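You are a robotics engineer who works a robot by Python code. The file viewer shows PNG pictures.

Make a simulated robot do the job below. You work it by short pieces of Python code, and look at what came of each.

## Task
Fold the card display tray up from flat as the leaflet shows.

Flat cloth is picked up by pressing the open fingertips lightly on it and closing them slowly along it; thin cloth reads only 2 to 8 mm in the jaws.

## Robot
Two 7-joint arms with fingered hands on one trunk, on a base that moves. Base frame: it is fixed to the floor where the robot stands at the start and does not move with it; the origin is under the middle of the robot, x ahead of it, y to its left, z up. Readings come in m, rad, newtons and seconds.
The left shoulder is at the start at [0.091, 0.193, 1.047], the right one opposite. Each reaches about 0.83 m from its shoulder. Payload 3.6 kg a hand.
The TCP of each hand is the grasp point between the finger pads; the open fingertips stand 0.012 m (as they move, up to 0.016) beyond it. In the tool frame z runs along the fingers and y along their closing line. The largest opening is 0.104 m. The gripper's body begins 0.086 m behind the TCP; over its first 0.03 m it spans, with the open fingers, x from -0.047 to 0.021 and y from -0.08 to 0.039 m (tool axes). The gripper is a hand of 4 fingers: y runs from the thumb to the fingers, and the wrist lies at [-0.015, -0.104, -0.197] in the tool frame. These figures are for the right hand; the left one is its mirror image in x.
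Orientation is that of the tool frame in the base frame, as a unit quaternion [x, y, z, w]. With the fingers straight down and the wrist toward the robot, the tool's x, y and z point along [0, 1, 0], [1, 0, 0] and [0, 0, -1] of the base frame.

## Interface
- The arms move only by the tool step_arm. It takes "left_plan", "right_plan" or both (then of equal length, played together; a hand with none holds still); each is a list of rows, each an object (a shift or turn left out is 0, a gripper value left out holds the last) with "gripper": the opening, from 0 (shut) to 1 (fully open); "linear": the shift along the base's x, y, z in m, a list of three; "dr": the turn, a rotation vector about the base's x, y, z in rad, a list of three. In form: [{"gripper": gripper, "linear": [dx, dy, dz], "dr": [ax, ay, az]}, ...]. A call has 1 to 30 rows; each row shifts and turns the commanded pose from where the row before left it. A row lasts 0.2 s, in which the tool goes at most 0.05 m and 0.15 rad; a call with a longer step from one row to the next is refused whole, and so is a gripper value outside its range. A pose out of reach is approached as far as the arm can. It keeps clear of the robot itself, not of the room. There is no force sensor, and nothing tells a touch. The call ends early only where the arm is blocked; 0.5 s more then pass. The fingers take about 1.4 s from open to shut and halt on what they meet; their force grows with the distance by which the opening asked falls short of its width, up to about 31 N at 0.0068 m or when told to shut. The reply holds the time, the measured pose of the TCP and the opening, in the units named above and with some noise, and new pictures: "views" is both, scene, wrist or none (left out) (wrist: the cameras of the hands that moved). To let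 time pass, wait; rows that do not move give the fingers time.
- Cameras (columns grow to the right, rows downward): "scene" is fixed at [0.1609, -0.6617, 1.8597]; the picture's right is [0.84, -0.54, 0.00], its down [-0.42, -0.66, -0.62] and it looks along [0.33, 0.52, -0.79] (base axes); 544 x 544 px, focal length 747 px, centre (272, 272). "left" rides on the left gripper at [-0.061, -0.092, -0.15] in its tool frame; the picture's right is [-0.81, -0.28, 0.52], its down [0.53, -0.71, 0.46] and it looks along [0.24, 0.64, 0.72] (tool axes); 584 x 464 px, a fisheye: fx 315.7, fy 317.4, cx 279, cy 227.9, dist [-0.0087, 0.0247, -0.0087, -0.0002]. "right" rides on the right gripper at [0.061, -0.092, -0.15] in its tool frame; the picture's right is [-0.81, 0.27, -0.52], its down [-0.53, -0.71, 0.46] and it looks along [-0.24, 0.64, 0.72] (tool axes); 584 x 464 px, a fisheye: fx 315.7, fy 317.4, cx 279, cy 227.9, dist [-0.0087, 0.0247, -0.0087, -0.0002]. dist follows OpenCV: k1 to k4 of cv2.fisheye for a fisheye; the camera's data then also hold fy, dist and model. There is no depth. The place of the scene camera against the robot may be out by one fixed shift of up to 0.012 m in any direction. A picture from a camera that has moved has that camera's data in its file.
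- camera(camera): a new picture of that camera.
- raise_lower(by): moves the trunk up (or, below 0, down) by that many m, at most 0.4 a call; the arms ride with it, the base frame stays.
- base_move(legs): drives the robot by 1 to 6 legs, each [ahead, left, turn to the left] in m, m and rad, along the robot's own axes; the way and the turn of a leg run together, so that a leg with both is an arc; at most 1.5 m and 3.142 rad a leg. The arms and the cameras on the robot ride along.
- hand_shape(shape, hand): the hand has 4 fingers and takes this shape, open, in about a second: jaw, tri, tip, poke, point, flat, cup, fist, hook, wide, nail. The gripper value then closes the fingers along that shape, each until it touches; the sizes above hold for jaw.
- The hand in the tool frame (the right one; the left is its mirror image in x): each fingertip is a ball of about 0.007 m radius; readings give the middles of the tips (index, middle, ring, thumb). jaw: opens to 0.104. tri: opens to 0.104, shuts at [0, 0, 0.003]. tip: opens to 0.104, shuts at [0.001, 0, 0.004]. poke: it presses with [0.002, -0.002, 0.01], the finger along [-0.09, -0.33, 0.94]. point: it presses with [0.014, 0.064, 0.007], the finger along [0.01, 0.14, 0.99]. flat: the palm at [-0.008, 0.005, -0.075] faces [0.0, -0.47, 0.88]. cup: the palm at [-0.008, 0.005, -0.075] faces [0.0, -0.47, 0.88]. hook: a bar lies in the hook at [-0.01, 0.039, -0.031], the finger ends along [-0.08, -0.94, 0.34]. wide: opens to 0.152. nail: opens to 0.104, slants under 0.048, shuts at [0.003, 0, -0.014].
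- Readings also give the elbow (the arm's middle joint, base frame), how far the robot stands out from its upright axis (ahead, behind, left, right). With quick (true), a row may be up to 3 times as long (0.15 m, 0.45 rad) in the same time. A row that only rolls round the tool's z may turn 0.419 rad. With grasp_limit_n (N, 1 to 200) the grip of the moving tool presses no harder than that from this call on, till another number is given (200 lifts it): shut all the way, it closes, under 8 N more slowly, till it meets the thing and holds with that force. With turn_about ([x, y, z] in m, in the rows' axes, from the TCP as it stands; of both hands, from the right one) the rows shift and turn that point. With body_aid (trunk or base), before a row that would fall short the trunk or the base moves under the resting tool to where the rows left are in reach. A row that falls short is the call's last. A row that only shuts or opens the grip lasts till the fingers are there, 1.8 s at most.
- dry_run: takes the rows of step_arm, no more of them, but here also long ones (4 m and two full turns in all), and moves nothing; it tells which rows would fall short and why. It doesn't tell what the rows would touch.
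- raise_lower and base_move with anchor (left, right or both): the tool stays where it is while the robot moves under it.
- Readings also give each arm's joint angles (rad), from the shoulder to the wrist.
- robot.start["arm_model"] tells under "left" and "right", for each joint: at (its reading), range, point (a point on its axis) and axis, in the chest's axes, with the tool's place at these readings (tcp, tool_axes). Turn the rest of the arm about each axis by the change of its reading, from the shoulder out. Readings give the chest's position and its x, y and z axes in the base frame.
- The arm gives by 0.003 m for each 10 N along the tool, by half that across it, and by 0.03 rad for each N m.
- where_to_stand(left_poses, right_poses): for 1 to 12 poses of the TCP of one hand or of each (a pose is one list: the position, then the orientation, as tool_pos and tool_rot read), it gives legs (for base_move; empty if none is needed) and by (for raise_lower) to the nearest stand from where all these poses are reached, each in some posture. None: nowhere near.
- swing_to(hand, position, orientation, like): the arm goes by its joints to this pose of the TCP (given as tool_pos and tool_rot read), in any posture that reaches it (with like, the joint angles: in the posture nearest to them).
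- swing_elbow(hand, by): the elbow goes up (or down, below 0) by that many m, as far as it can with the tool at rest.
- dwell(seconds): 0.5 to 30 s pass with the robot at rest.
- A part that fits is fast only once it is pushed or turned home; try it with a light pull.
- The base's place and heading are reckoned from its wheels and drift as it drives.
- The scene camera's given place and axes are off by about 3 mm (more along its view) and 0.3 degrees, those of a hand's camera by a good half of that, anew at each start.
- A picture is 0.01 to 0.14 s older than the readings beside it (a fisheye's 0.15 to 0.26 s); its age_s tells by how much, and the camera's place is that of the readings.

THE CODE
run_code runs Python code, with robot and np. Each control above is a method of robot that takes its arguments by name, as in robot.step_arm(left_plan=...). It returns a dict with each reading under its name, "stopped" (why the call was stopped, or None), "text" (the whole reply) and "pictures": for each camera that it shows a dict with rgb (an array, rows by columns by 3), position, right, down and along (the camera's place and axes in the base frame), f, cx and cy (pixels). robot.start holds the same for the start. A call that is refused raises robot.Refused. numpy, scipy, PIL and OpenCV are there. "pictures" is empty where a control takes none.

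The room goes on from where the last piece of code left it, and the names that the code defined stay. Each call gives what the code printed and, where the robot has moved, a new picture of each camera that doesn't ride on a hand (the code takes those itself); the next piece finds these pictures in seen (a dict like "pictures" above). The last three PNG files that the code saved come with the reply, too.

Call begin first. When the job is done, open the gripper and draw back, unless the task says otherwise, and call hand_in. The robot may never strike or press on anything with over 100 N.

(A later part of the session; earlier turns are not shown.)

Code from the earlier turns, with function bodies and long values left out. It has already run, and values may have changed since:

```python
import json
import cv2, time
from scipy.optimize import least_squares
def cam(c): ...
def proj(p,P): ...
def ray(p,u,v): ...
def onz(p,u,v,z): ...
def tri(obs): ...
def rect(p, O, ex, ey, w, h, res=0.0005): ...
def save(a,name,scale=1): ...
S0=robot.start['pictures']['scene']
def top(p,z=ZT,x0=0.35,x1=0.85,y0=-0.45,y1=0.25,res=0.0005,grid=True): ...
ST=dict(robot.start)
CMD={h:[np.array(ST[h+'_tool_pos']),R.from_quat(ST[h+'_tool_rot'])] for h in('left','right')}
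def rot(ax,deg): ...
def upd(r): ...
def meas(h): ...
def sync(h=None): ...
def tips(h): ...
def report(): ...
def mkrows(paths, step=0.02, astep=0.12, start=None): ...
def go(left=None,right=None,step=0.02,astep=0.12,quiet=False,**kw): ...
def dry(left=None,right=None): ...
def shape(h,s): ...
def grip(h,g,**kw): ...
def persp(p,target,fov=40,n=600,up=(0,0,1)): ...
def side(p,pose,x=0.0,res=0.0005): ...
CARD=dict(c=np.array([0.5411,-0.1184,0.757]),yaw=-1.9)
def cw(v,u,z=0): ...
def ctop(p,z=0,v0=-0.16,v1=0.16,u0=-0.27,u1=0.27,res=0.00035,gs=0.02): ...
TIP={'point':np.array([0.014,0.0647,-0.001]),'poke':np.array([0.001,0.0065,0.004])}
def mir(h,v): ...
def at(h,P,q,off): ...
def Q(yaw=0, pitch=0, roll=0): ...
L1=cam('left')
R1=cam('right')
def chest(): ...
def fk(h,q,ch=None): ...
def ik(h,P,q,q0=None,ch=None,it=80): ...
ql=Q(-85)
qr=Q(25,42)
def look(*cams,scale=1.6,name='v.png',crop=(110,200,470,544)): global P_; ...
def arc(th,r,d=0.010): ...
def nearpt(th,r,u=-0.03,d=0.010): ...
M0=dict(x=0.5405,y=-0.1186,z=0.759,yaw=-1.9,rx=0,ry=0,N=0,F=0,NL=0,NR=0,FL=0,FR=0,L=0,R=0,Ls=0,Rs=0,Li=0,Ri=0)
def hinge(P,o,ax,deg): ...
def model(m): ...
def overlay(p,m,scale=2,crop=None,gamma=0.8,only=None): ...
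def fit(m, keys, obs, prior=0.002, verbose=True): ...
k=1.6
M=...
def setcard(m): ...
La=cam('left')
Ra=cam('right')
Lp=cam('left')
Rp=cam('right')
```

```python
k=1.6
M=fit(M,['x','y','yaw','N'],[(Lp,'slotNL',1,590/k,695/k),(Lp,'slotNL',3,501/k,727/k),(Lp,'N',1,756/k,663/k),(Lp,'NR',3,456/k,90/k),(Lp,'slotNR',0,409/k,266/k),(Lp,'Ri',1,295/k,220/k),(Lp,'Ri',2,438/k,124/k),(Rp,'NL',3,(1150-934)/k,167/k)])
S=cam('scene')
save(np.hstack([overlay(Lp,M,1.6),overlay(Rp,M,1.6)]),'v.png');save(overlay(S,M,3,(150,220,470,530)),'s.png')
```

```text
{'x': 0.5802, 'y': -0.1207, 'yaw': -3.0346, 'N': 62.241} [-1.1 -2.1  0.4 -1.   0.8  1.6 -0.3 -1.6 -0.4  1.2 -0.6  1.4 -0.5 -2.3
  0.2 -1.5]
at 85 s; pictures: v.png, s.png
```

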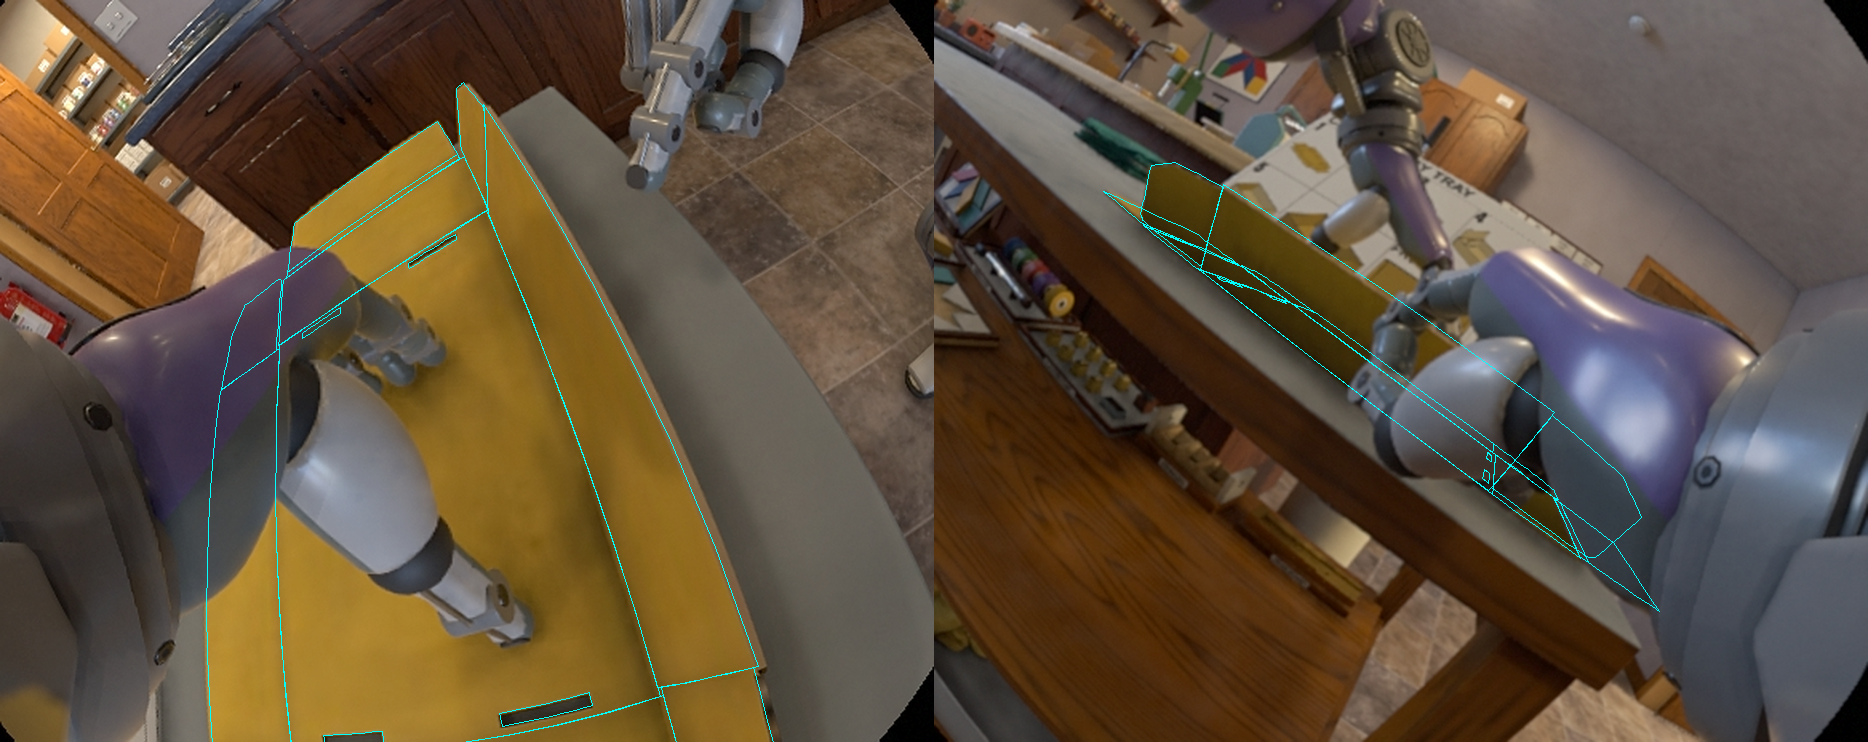

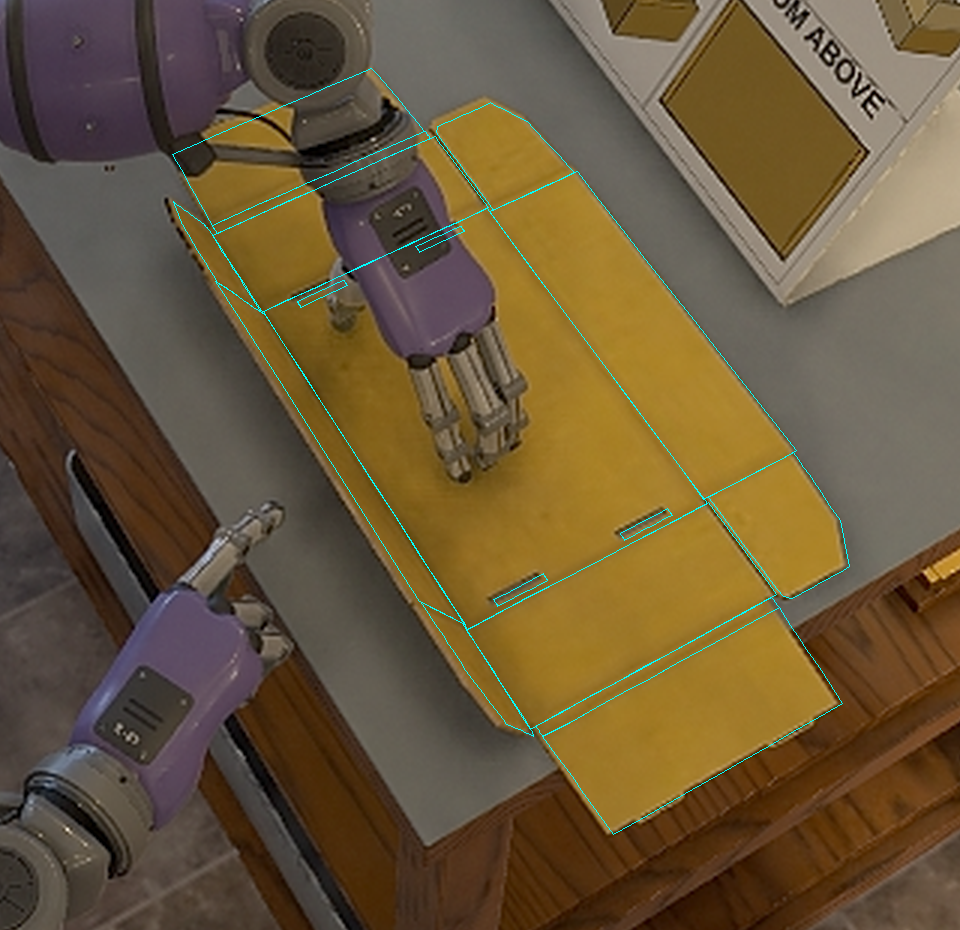

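```python
go(right=(CMD['right'][0]+[-0.03,-0.03,0.02],qr),step=0.02,quiet=True)
p0=CMD['left'][0].copy()
go(left=(p0+[-0.05,0,0],ql),step=0.005)
upd(robot.dwell(seconds=0.5))
Lp=cam('left');S=cam('scene')
M2=dict(M,x=M['x']-0.05)
save(np.hstack([overlay(Lp,M2,2),overlay(S,M2,2.9,(150,220,470,540))]),'v.png')
```

```text
left pos [ 0.4996 -0.0999  0.7743] err mm [ 2.8 -1.3  4.3] rot err deg [-0.8 -0.5  0.3] w 0.0967 jaw q [ 1.75  0.39 -1.05  1.26  1.54 -1.28 -0.82]
right pos [ 0.3684 -0.2056  0.7802] err mm [ 1.2 -0.1 -0.3] rot err deg [-0.2  0.2 -0. ] w 0.096 point q [ 1.09  1.12 -1.24  2.44 -0.62 -0.87  1.52]
at 91 s; pictures: scene
```

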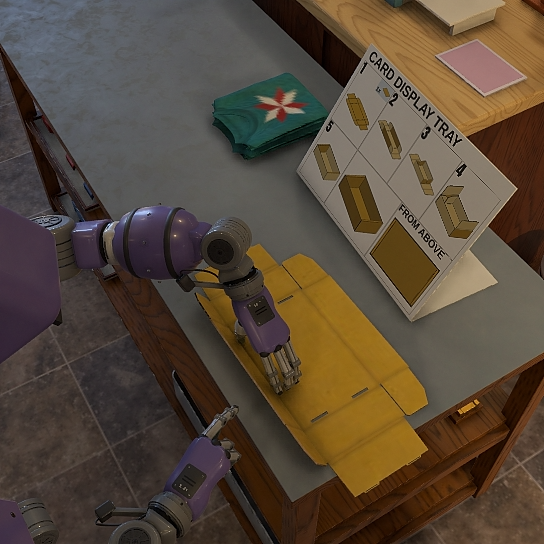

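```python
M2=dict(M,x=M['x']-0.01)
save(np.hstack([overlay(Lp,M2,1.8),overlay(S,M2,835/320,(150,220,470,540))[:835]]),'v.png')
print(ST['left_fingertips'],tips('left'))
```

```text
[[-0.0061, 0.0573, 0.0034], [0.0106, 0.0577, 0.0041], [0.0278, 0.0594, 0.0003], [-0.0003, -0.0581, 0.0019]] [[ 0.49643508 -0.15699318  0.77127736]
 [ 0.51313545 -0.15646707  0.77067668]
 [ 0.53037897 -0.15714861  0.77459668]
 [ 0.49576419 -0.04143977  0.77117607]]
at 91 s; pictures: v.png
```

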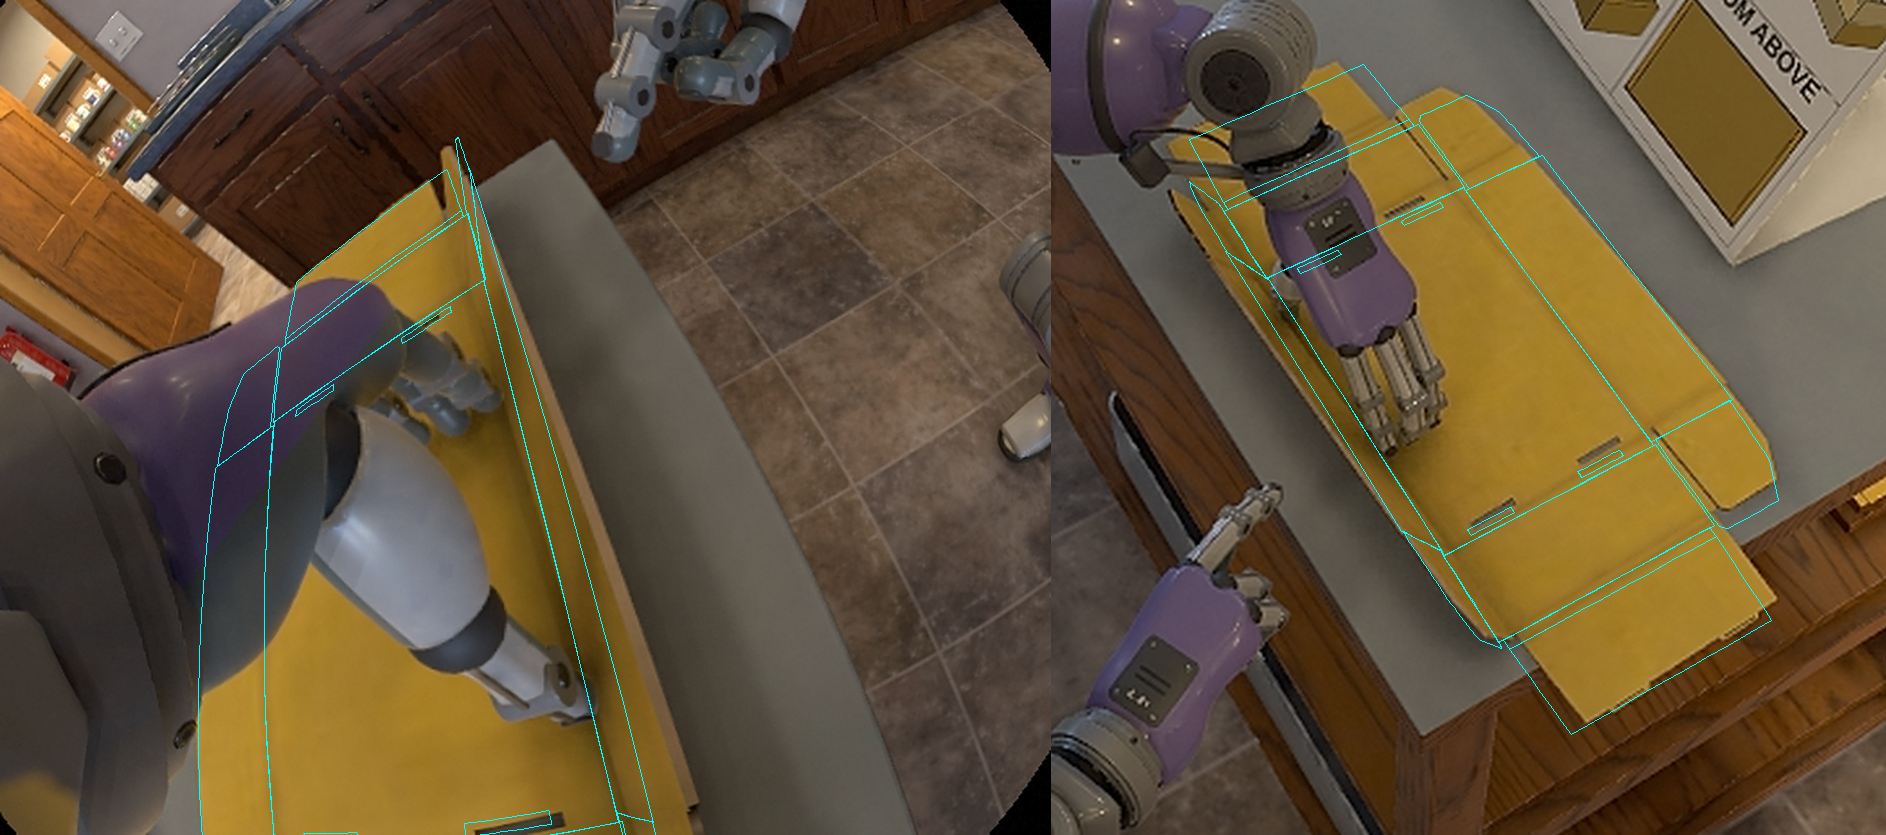

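```python
p0=CMD['left'][0].copy();p0[2]=0.7765
go(left=(p0,ql),quiet=True)
go(left=(p0+[-0.04,0,0],ql),step=0.005)
go(left=[(p0+[-0.025,0,0.003],ql),(p0+[0.03,0.02,0.03],ql)],step=0.01)
upd(robot.dwell(seconds=0.5))
Lp=cam('left');S=cam('scene')
M2=dict(M,x=M['x']-0.053,y=M['y']+0.005)
def two(pa,pb,m,name='v.png',crop=(140,210,470,540),**kw):
    ims=[]
    for p in(pa,pb):
        ims.append(overlay(p,m,1.7,**kw)[:788] if p.get('model') else overlay(p,m,789/(crop[3]-crop[1]),crop,**kw)[:788])
    save(np.hstack(ims),name)
two(Lp,S,M2)
```

```text
left pos [ 0.4582 -0.0982  0.7764] err mm [ 1.4  0.4 -0.1] rot err deg [ 0.  -0.2  0.2] w 0.0991 jaw q [ 1.71  0.49 -1.08  1.5   1.52 -1.26 -0.67]
right pos [ 0.3686 -0.2057  0.78  ] err mm [ 1.4 -0.2 -0.5] rot err deg [-0.2  0.2 -0. ] w 0.096 point q [ 1.09  1.11 -1.24  2.44 -0.62 -0.87  1.53]
left pos [ 0.5276 -0.0803  0.8047] err mm [ 0.8 -1.7 -1.8] rot err deg [-0.1 -0.   0.2] w 0.0991 jaw q [ 1.84  0.35 -1.02  1.1   1.59 -1.36 -0.91]
right pos [ 0.3686 -0.2058  0.78  ] err mm [ 1.4 -0.3 -0.5] rot err deg [-0.2  0.2 -0. ] w 0.096 point q [ 1.09  1.11 -1.24  2.44 -0.62 -0.87  1.53]
at 98 s; pictures: scene, v.png
```

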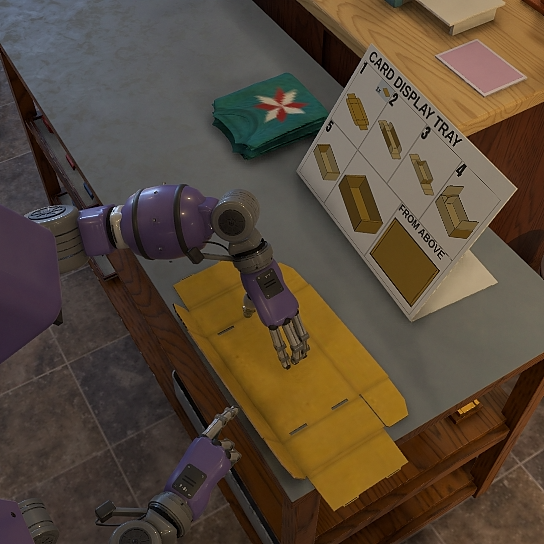

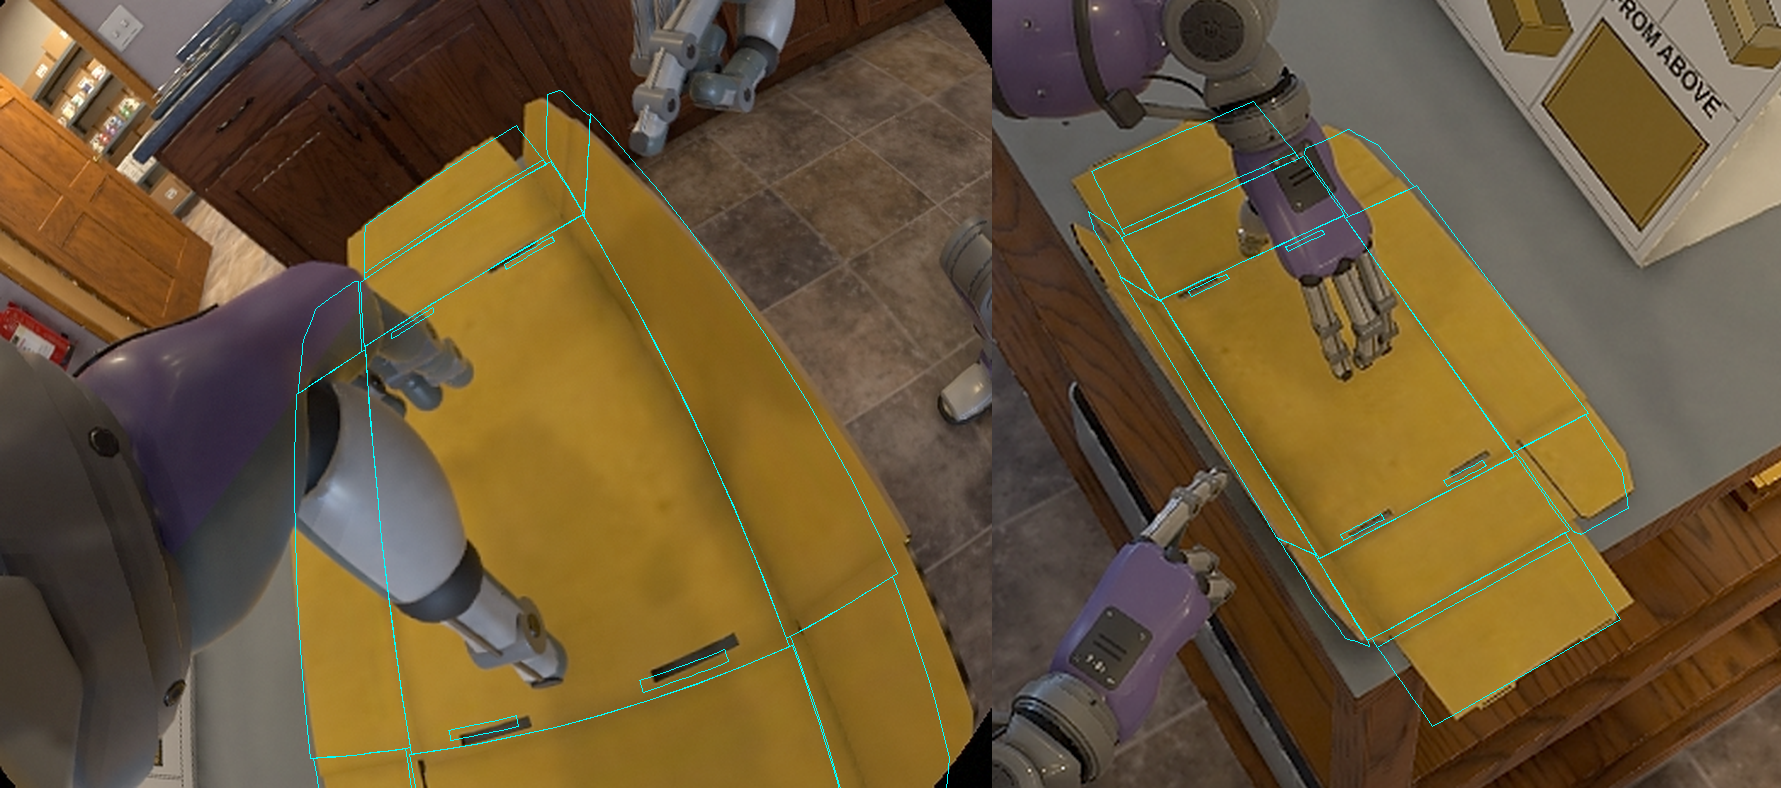

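```python
from scipy.ndimage import map_coordinates, gaussian_filter
TH=0.003
def solid(m):
    o=model(m);out={}
    for k,P in o.items():
        n=np.cross(P[1]-P[0],P[2]-P[1]);n/=np.linalg.norm(n)
        if k not in SGN: SGN[k]=np.sign(np.cross(*np.diff(model(M0)[k][:3],axis=0))[2])
        n=n*SGN[k];out[k]=(P,P-TH*n)
    return out
SGN={}
def yellow(p):
    a=gaussian_filter(p['rgb'].astype(float),(0.6,0.6,0));r,g,b=a[...,0],a[...,1],a[...,2]
    sat=(r-b)/(r+6);hue=(g-b)/np.maximum(r-b,1)
    return np.clip((sat-0.30)/0.2,0,1)*np.clip((hue-0.42)/0.14,0,1)*np.clip((r-20)/20,0,1)
def dense(P,n=8):
    s=np.linspace(0,1,n,endpoint=False)[:,None]
    return np.vstack([P[i]*(1-s)+P[(i+1)%len(P)]*s for i in range(len(P))])
def rmask(p,so,sc=2):
    H,W=p['rgb'].shape[:2];mk=np.zeros((H*sc,W*sc),np.uint8)
    def fill(P,c):
        X=dense(P)
        if ((X-p['position'])@p['along']).min()<-0.02: return
        cv2.fillPoly(mk,[np.round((proj(p,X)+0.5)*sc*16-8).astype(np.int32)],c,shift=4)
    fill(so['base'][0],1);fill(so['base'][1],1)
    for k,(T,Bo) in so.items():
        if k.startswith('slot'): fill(T,0)
    for k,(T,Bo) in so.items():
        if k.startswith('slot') or k=='base': continue
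        fill(T,1);fill(Bo,1)
        for i in range(len(T)):
            j=(i+1)%len(T);fill(np.array([T[i],T[j],Bo[j],Bo[i]]),1)
    return mk
def allv(so): return np.vstack([np.vstack(v) for v in so.values()])
def afit(m,keys,pics,ws=(14,10,6,4,3),verbose=True):
    m=dict(m);Y=[yellow(p) for p in pics];sv=lambda k:1000 if k in('x','y','z') else 1
    xi=np.array([m[k]*sv(k) for k in keys],float)
    for w in ws:
        so=solid(m);V=allv(so);I=[];J=[];T=[];off=0
        for k,(Tp,Bo) in so.items():
            n=len(Tp)
            for s in(0,1):
                if not(s==1 and k.startswith('slot')):
                    for i in range(n):
                        j=(i+1)%n;L=np.linalg.norm(Tp[i]-Tp[j]);c=max(1,int(L/(0.004 if k.startswith('slot') else 0.007)))
                        for t in(np.arange(c)+0.5)/c: I.append(off+i);J.append(off+j);T.append(t)
                off+=n
        I=np.array(I);J=np.array(J);T=np.array(T)[:,None];X=V[I]*(1-T)+V[J]*T;D=V[J]-V[I];D/=np.linalg.norm(D,axis=1)[:,None]
        data=[]
        for p,y in zip(pics,Y):
            mk=rmask(p,so).astype(float);uv=proj(p,X);t=proj(p,X+D*1e-3)-uv;t/=np.linalg.norm(t,axis=1)[:,None]+1e-9;n=np.c_[-t[:,1],t[:,0]]
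            g=lambda a,q,sc=1:map_coordinates(a,[(q[...,1]+0.5)*sc-0.5,(q[...,0]+0.5)*sc-0.5],order=1,mode='nearest')
            a=g(mk,uv+n*0.9,2);b=g(mk,uv-n*0.9,2);n[a>b]*=-1
            H,W=y.shape
            ok=(np.abs(a-b)>0.7)&(uv[:,0]>5)&(uv[:,0]<W-5)&(uv[:,1]>5)&(uv[:,1]<H-5)&((X-p['position'])@p['along']>0.02)
            idx=np.where(ok)[0];ww=w if p.get('model') else max(3,w*0.7);s=np.arange(-ww,ww+0.1,0.5)
            pr=g(y,uv[idx,None]+n[idx,None]*s[None,:,None])
            keep=[];tg=[]
            for i,row in zip(idx,pr):
                c=np.where((row[:-1]>=0.5)&(row[1:]<0.5))[0]
                if len(c):
                    c=c[np.argmin(np.abs(s[c]))];keep.append(i);tg.append(uv[i]+n[i]*(s[c]+0.5*(row[c]-0.5)/(row[c]-row[c+1])))
            if keep: data.append((p,np.array(keep),np.array(tg),n[keep]))
        def f(x):
            mm=dict(m);mm.update({k:x[i]/sv(k) for i,k in enumerate(keys)});V=allv(solid(mm));X=V[I]*(1-T)+V[J]*T
            return np.r_[np.concatenate([((proj(p,X[kp])-tg)*n).sum(1) for p,kp,tg,n in data]),0.03*(x-xi)]
        s=least_squares(f,[m[k]*sv(k) for k in keys],loss='cauchy',f_scale=max(1,w/4),max_nfev=8,diff_step=None)
        m.update({k:round(float(s.x[i]/sv(k)),4) for i,k in enumerate(keys)})
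    if verbose: print({k:round(m[k],4 if sv(k)>1 else 1) for k in keys},'n',len(s.fun),'med',round(float(np.median(np.abs(s.fun))),2))
    return m
# scene camera offset from the first, flat picture
SOFF=np.zeros(3)
def sfix(p): 
    p=dict(p);p['position']=p['position']+SOFF;return p
t=time.time()
Ms=afit(M0,['x','y','z','yaw'],[S0]);Mh=afit(M0,['x','y','z','yaw'],[L1,R1]);print(time.time()-t)
M2=afit(dict(M2,yaw=0),['x','y','yaw','N'],[Lp]);two(Lp,S,M2)
```

```text
{'x': 0.5337, 'y': -0.1219, 'z': 0.7745, 'yaw': -1.8} n 241 med 0.3
{'x': 0.5385, 'y': -0.1209, 'z': 0.7611, 'yaw': -1.8} n 392 med 0.4
1.2058844566345215
{'x': 0.5304, 'y': -0.1165, 'yaw': 0.5, 'N': 60.6} n 157 med 0.6
at 98 s; pictures: v.png
```

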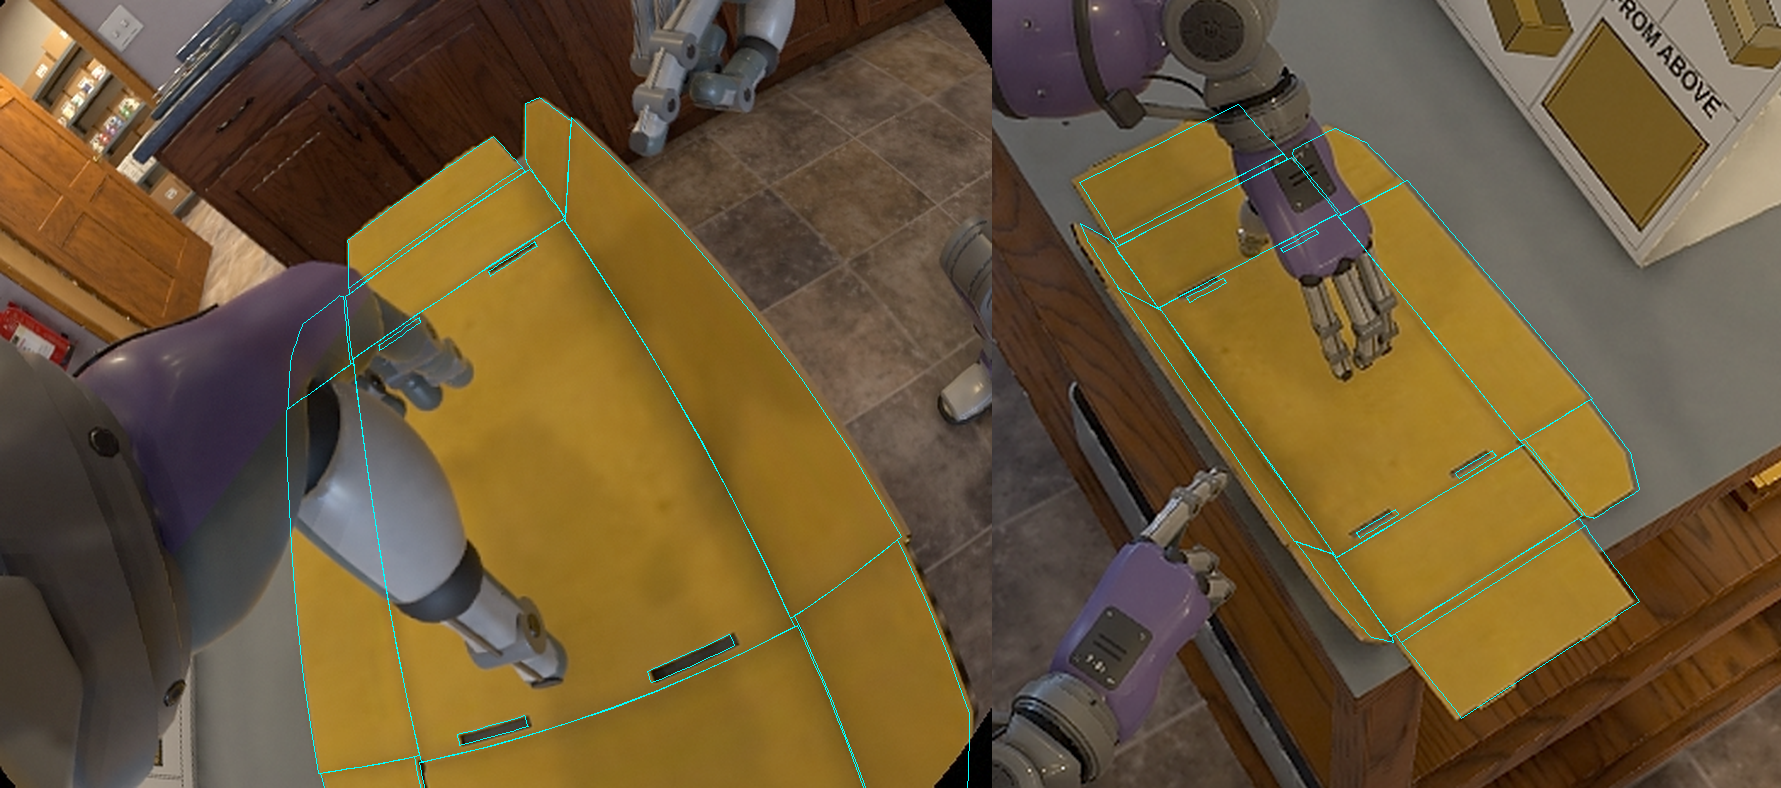

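```python
SOFF=np.array([0.0068,0.0033,-0.0145])
_cam=cam
def cam(c):
    p=robot.camera(camera=c)['pictures'][c]
    return sfix(p) if c=='scene' else p
M=dict(M2,z=0.7605);setcard(M)
ql=Q(-87);qr=Q(25,40)
go(left=[(cw(0.005,0.025,0.025),ql)],step=0.01,quiet=True)
go(left=[(cw(0.005,0.025,0.0075),ql)],step=0.004)
go(right=[at('right',nearpt(50,0.058,-0.01,0.02),qr,TIP['point'])],step=0.015,quiet=True)
go(right=[at('right',nearpt(th,r,-0.01),qr,TIP['point']) for th,r in((60,0.056),(75,0.056),(90,0.055),(100,0.053),(110,0.051))],step=0.006)
upd(robot.dwell(seconds=0.5));print(ST['left_fingertips'])
Lp=cam('left');S=cam('scene');Rp=cam('right')
M2=afit(dict(M,N=105),['x','y','yaw','N'],[Lp,S,Rp]);two(Lp,S,M2)
```

```text
left pos [ 0.5365 -0.0923  0.7739] err mm [ 1.3 -0.8  6.4] rot err deg [-0.7 -0.5  0.1] w 0.0987 jaw q [ 1.81  0.29 -1.03  1.    1.56 -1.31 -0.98]
right pos [ 0.368  -0.2056  0.7803] err mm [ 0.8 -0.1 -0.2] rot err deg [-0.2  0.2 -0. ] w 0.096 point q [ 1.09  1.11 -1.24  2.44 -0.62 -0.87  1.53]
left pos [ 0.5367 -0.093   0.7734] err mm [ 1.5 -1.5  5.9] rot err deg [-0.9 -0.6  0.5] w 0.0971 jaw q [ 1.82  0.3  -1.06  1.01  1.59 -1.29 -0.97]
right pos [ 0.4199 -0.1617  0.773 ] err mm [-3.2 -0.7  2.1] rot err deg [-0.1 -0.1  0.3] w 0.096 point q [ 1.26  0.92 -1.27  2.26 -0.42 -0.83  1.39]
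[[-0.0061, 0.0586, 0.0035], [0.0113, 0.0602, 0.0031], [0.0278, 0.0594, 0.0003], [-0.0002, -0.0599, 0.0007]]
{'x': 0.5317, 'y': -0.1179, 'yaw': 0.3, 'N': 108.8} n 460 med 0.86
at 106 s; pictures: scene, v.png
```

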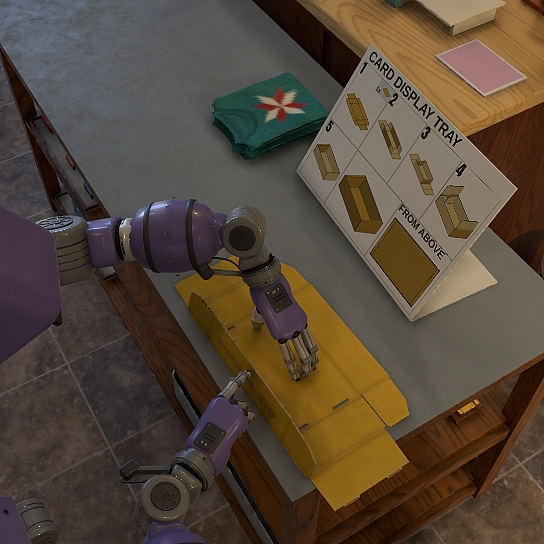

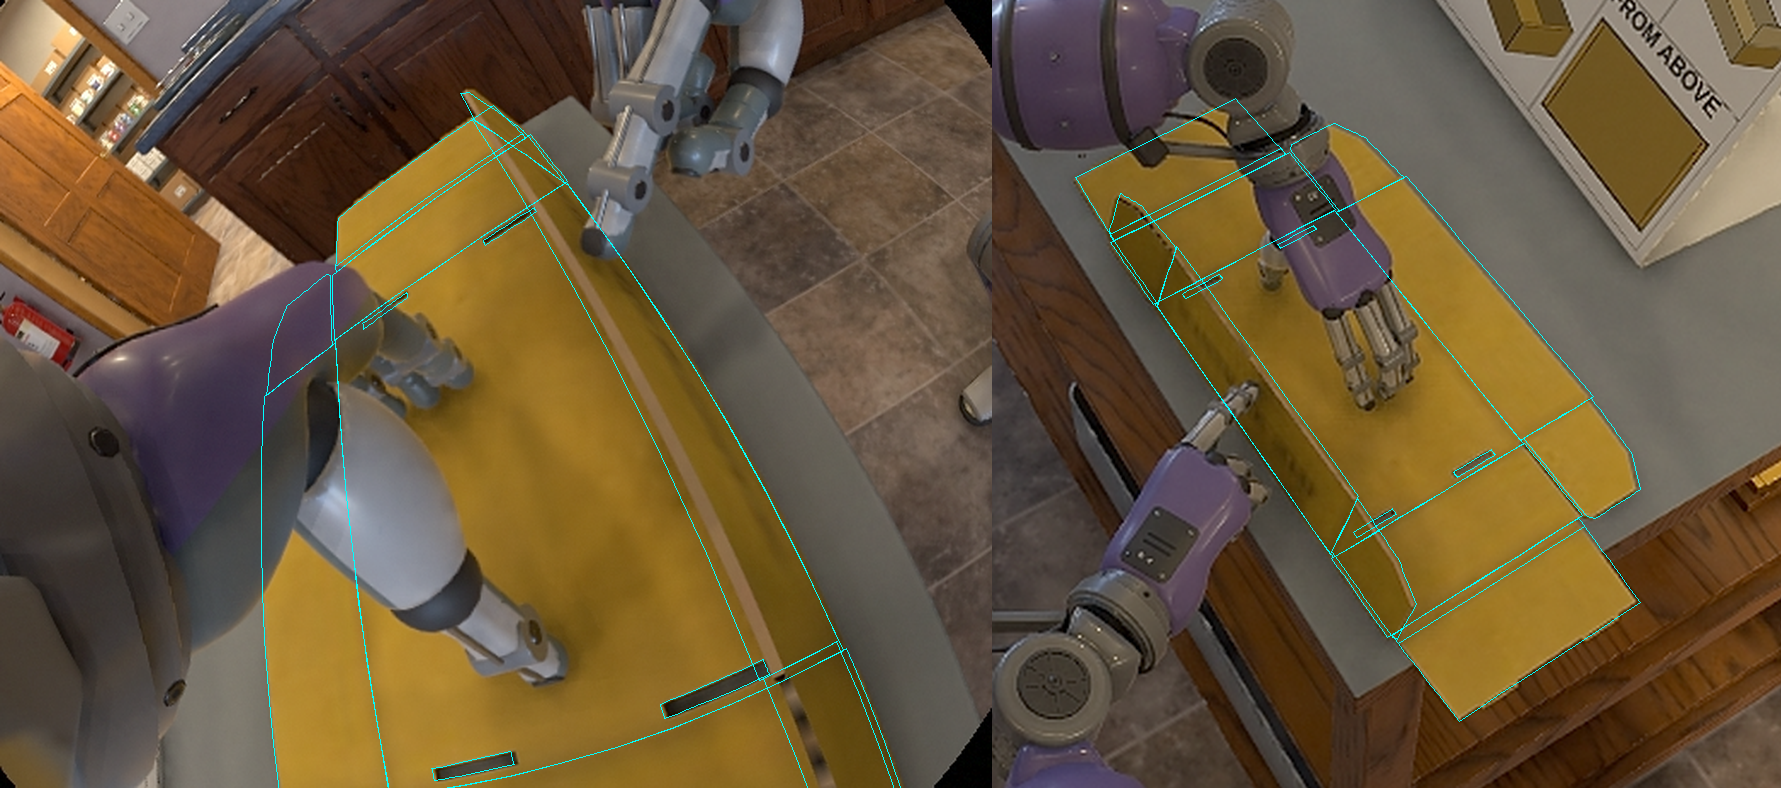

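```python
go(right=[at('right',nearpt(th,r,-0.01),qr,TIP['point']) for th,r in((117,0.051),(124,0.051))],step=0.005)
upd(robot.dwell(seconds=0.7))
Lp=cam('left');S=cam('scene');Rp=cam('right')
M2=afit(dict(M,N=121),['x','y','yaw','N'],[Lp,S,Rp]);two(Lp,S,M2,'a.png')
go(right=[at('right',nearpt(th,r,-0.01),qr,TIP['point']) for th,r in((110,0.052),(95,0.052),(80,0.054),(60,0.06))],step=0.008,quiet=True)
upd(robot.dwell(seconds=1))
Lp=cam('left');S=cam('scene');Rp=cam('right')
M2=afit(dict(M2,N=88),['x','y','yaw','N'],[Lp,S,Rp]);two(Lp,S,M2)
```

```text
left pos [ 0.5361 -0.0931  0.7723] err mm [ 0.9 -1.6  4.8] rot err deg [-1.1 -0.5  0.2] w 0.0972 jaw q [ 1.82  0.3  -1.05  1.    1.59 -1.29 -0.98]
right pos [ 0.4318 -0.1608  0.7724] err mm [-3.5  0.1  5. ] rot err deg [ 0.1 -0.3  0.4] w 0.0958 point q [ 1.28  0.9  -1.26  2.22 -0.4  -0.8   1.39]
{'x': 0.5306, 'y': -0.1178, 'yaw': 0.5, 'N': 124.3} n 439 med 0.41
{'x': 0.5305, 'y': -0.1176, 'yaw': 0.5, 'N': 91.2} n 463 med 0.37
at 116 s; pictures: scene, a.png, v.png
```

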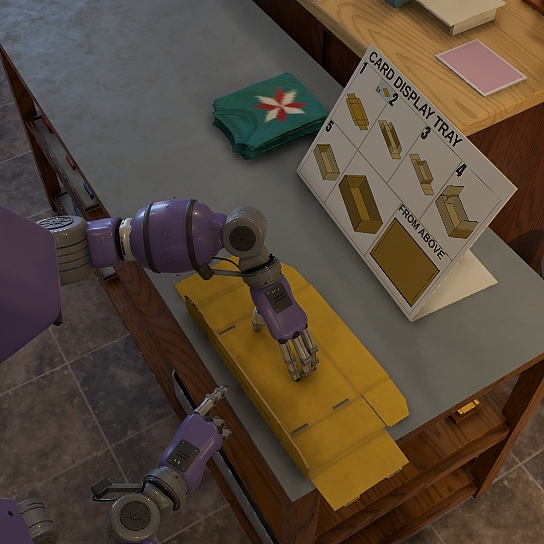

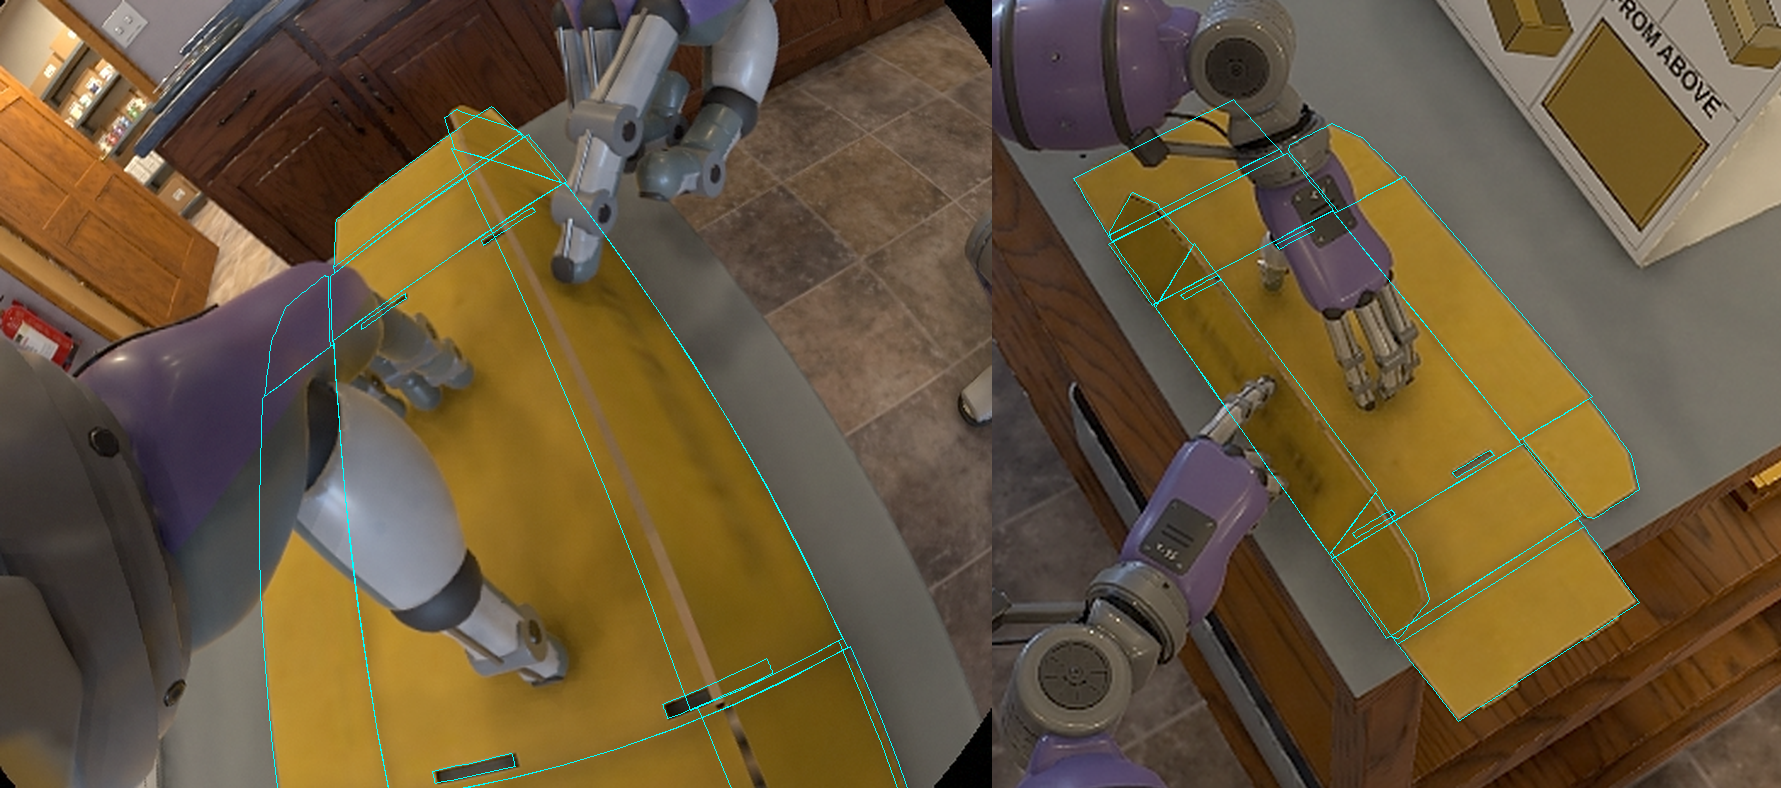

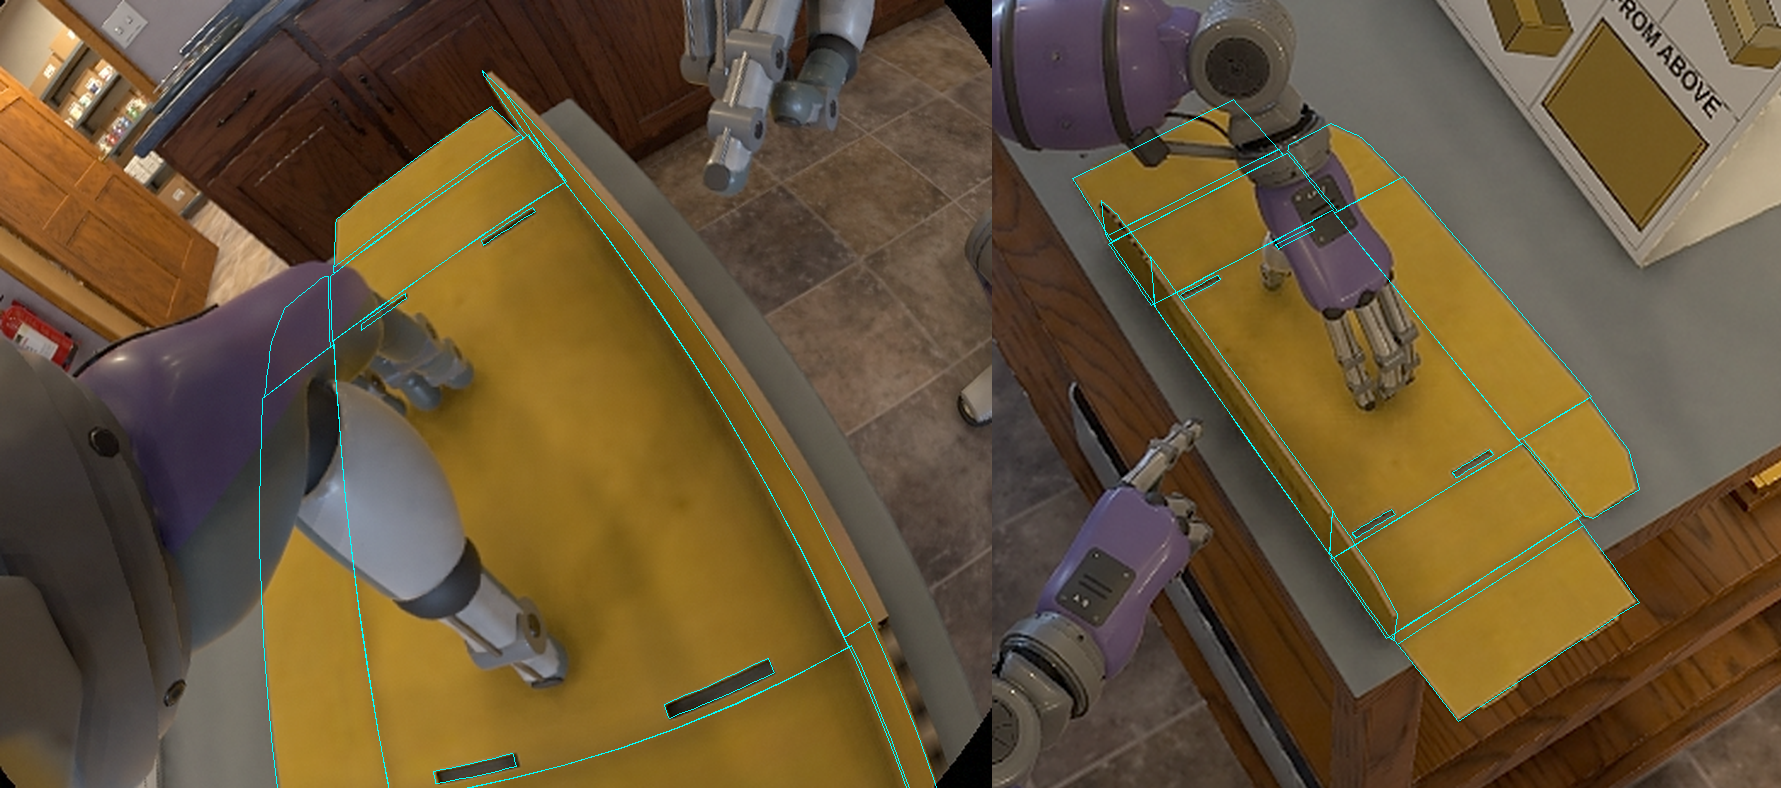

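```python
M=dict(M2,N=89);setcard(M)
go(left=[(cw(0.005,0.025,0.025),ql)],step=0.006,quiet=True)
go(left=[(cw(0.03,0.045,0.03),ql)],step=0.01)
go(right=[(CMD['right'][0]+[0,-0.05,0.06],Q(25,30)),(cw(-0.06,-0.14,0.14),Q(20,0))],step=0.025)
shape('right','nail');grip('right',0.42);upd(robot.dwell(seconds=1));print(ST['right_fingertips'],ST['right_grip_width'])
qn=Q(15,-8)
dry(right=[(cw(0.13,-0.085,0.10),qn),(cw(0.13,-0.085,0.0),qn)])
```

```text
left pos [ 0.5598 -0.0732  0.7914] err mm [-0.3 -0.9  1.4] rot err deg [-0.1 -0.   0.1] w 0.1035 jaw q [ 1.89  0.25 -1.03  0.81  1.61 -1.37 -1.09]
right pos [ 0.3759 -0.163   0.7677] err mm [-0.5 -1.6  1.2] rot err deg [-0.1  0.1 -0. ] w 0.0 point q [ 1.16  0.96 -1.29  2.38 -0.53 -0.91  1.4 ]
left pos [ 0.5596 -0.0731  0.7912] err mm [-0.5 -0.8  1.2] rot err deg [0.  0.  0.1] w 0.1035 jaw q [ 1.89  0.25 -1.03  0.81  1.61 -1.37 -1.08]
right pos [ 0.3765 -0.2019  0.8128] err mm [-95.2  56.2 -87.2] rot err deg [ 12.6 -29.8   4.7] w 0.0 point q [ 1.38  1.13 -1.26  2.51 -0.08 -0.93  1.28]
right nail [[0.0003, 0.0593, 0.0016], [-0.0084, -0.0039, -0.0486], [-0.0253, -0.0078, -0.0555], [0.0015, -0.0564, 0.0026]] 0.0983
right w 0.0302 [[0.0025, 0.0179, -0.0152], [-0.0094, -0.0042, -0.0503], [-0.024, -0.0065, -0.0575], [0.0022, -0.0162, -0.0164]]
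[[0.0016, 0.0294, -0.0144], [-0.0094, -0.0025, -0.0471], [-0.0255, -0.0077, -0.0543], [0.0007, -0.0302, -0.0149]] 0.044
every row is in reach
right fingertips at the last pose, as now bent (base frame): [[0.587, -0.137, 0.698], [0.551, -0.162, 0.715], [0.55, -0.179, 0.72], [0.536, -0.156, 0.675]]
at 122 s; pictures: scene
```

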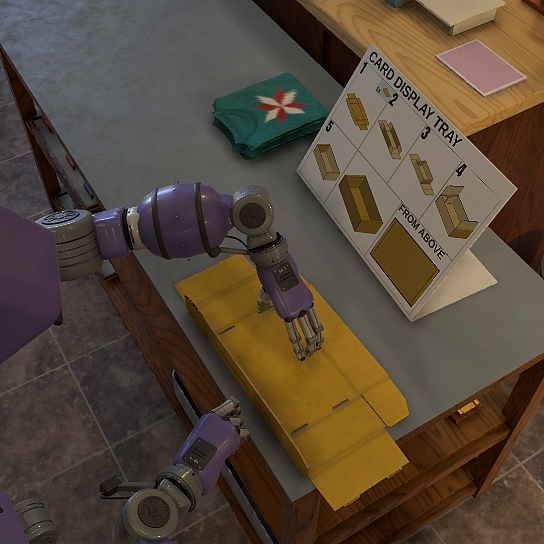

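```python
def go(left=None,right=None,step=0.02,astep=0.12,quiet=False,check=True,**kw):
    paths={h:(p if isinstance(p,list) else [p]) for h,p in(('left',left),('right',right)) if p is not None}
    rows,poses=mkrows(paths,step,astep)
    n=len(next(iter(rows.values())))
    for i in range(0,n,30):
        pl={h+'_plan':rows[h][i:i+30] for h in rows}
        if check:
            d=robot.dry_run(**pl)['text']
            if 'fall short' in d: raise RuntimeError('DRY: '+d[:500])
        r=upd(robot.step_arm(**pl,**kw))
        for h in rows: CMD[h]=poses[h][min(i+30,n)-1]
        bad=[h for h in rows if np.linalg.norm(meas(h)[0]-CMD[h][0])>0.018]
        if r['stopped'] or bad or 'short' in r['text']:
            print('STOPPED',r['stopped'],[l for l in r['text'].split('\n') if not l.startswith(('left_','right_','chest','robot','stands','trunk'))]);report()
            for h in rows: sync(h)
            raise RuntimeError('move ended short')
    if not quiet: report()
    return True
sync('right');print(CMD['right'][0],tips('right'))
r=robot.dry_run(right_plan=[{'linear':[0,0,0]}]);print(r['text'])
dry(right=[(CMD['right'][0]+[0.0,-0.10,0.01],CMD['right'][1]),(cw(-0.10,-0.2,0.13),Q(25,15)),(cw(0.0,-0.14,0.13),Q(20,0)),(cw(0.13,-0.085,0.10),qn),(cw(0.13,-0.085,0.0),qn)])
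```

```text
[ 0.3767 -0.2017  0.8125] [[ 0.39151976 -0.19290436  0.84037995]
 [ 0.3560575  -0.22185149  0.85098149]
 [ 0.35549354 -0.23992877  0.85429566]
 [ 0.3461307  -0.21539375  0.80895892]]
every row is in reach
right fingertips at the last pose, as now bent (base frame): [[0.394, -0.193, 0.841], [0.358, -0.222, 0.852], [0.358, -0.239, 0.856], [0.348, -0.215, 0.81]]
right hand would fall short: row 5 (row 5: the arm is stretched; short by 0.011 m and 0.0 rad; another posture of the arm reaches the last pose; with body_aid the robot looks for a place from which the rows are in reach)
right fingertips at the last pose, as now bent (base frame): [[0.693, -0.192, 0.771], [0.669, -0.209, 0.808], [0.671, -0.225, 0.816], [0.636, -0.208, 0.78]]
at 122 s; pictures: scene
```

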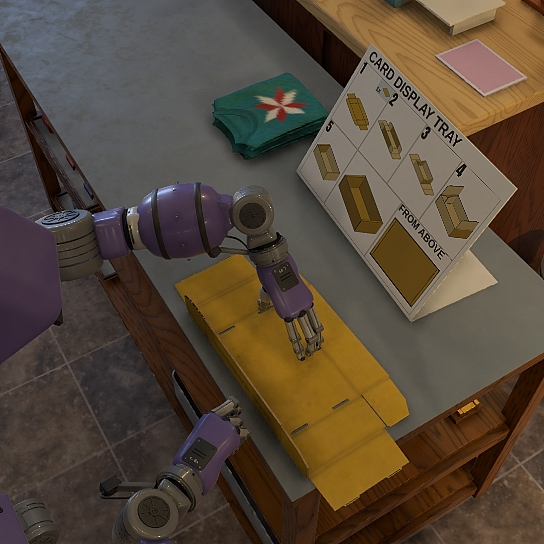

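```python
import re
def resync(h):
    t=robot.dry_run(**{h+'_plan':[{'linear':[0,0,0]}]})['text']
    T=np.array(json.loads(re.search(r'\[\[.*\]\]',t).group(0)));p,q=meas(h)
    CMD[h]=[p+(T-tips(h)).mean(0),q]
resync('right')
go(right=[(CMD['right'][0]+[0.0,-0.10,0.01],CMD['right'][1]),(cw(-0.10,-0.2,0.13),Q(25,15)),(cw(0.0,-0.16,0.13),Q(20,0)),(cw(0.08,-0.13,0.11),Q(15,0))],step=0.025)
go(left=(cw(0.03,0.045,0.04),ql),quiet=True)
r=upd(robot.base_move(legs=[[0.08,0,0]],anchor='both'));print(r['stopped'],ST['robot x, y, heading']);report()
resync('left');resync('right');report()
dry(right=[(cw(0.13,-0.085,0.10),qn),(cw(0.13,-0.085,0.0),qn)])
def snap(m,keys,name='v.png',show=('left','right'),**kw):
    global PIC
    upd(robot.dwell(seconds=0.5));PIC={c:cam(c) for c in('left','right','scene')}
    if keys: m=afit(m,keys,list(PIC.values()),**kw)
    two(PIC[show[0]],PIC[show[1]],m,name);return m
M=snap(M,['x','y','yaw','N'])
```

```text
left pos [ 0.5596 -0.0732  0.7911] err mm [-0.5 -0.9  1.1] rot err deg [0.  0.  0.1] w 0.1035 jaw q [ 1.89  0.25 -1.03  0.81  1.61 -1.37 -1.08]
right pos [ 0.61   -0.2491  0.8695] err mm [-1.6 -2.2 -0.5] rot err deg [-0.3  0.2  0.5] w 0.0441 nail q [ 2.02  0.56 -1.19  1.28  1.09 -1.21  0.41]
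None [-0.0141, -0.1086, 0.002]
left pos [ 0.5607 -0.071   0.8016] err mm [0.6 1.3 1.6] rot err deg [0.  0.  0.2] w 0.1035 jaw q [ 1.77  0.5  -1.04  1.41  1.58 -1.32 -0.74]
right pos [ 0.6095 -0.2478  0.8688] err mm [-2.1 -0.9 -1.2] rot err deg [0.  0.  0.6] w 0.0441 nail q [ 1.96  0.76 -1.19  1.72  1.06 -1.29  0.65]
left pos [ 0.5607 -0.071   0.8016] err mm [0.4 0.9 0.3] rot err deg [0. 0. 0.] w 0.1035 jaw q [ 1.77  0.5  -1.04  1.41  1.58 -1.32 -0.74]
right pos [ 0.6095 -0.2478  0.8688] err mm [ 0.1 -0.1 -0.5] rot err deg [0. 0. 0.] w 0.0441 nail q [ 1.96  0.76 -1.19  1.72  1.06 -1.29  0.65]
every row is in reach
right fingertips at the last pose, as now bent (base frame): [[0.691, -0.193, 0.77], [0.667, -0.21, 0.807], [0.669, -0.226, 0.816], [0.634, -0.208, 0.779]]
{'x': 0.5307, 'y': -0.1173, 'yaw': 0.6, 'N': 92.1} n 376 med 0.45
at 130 s; pictures: scene, v.png
```

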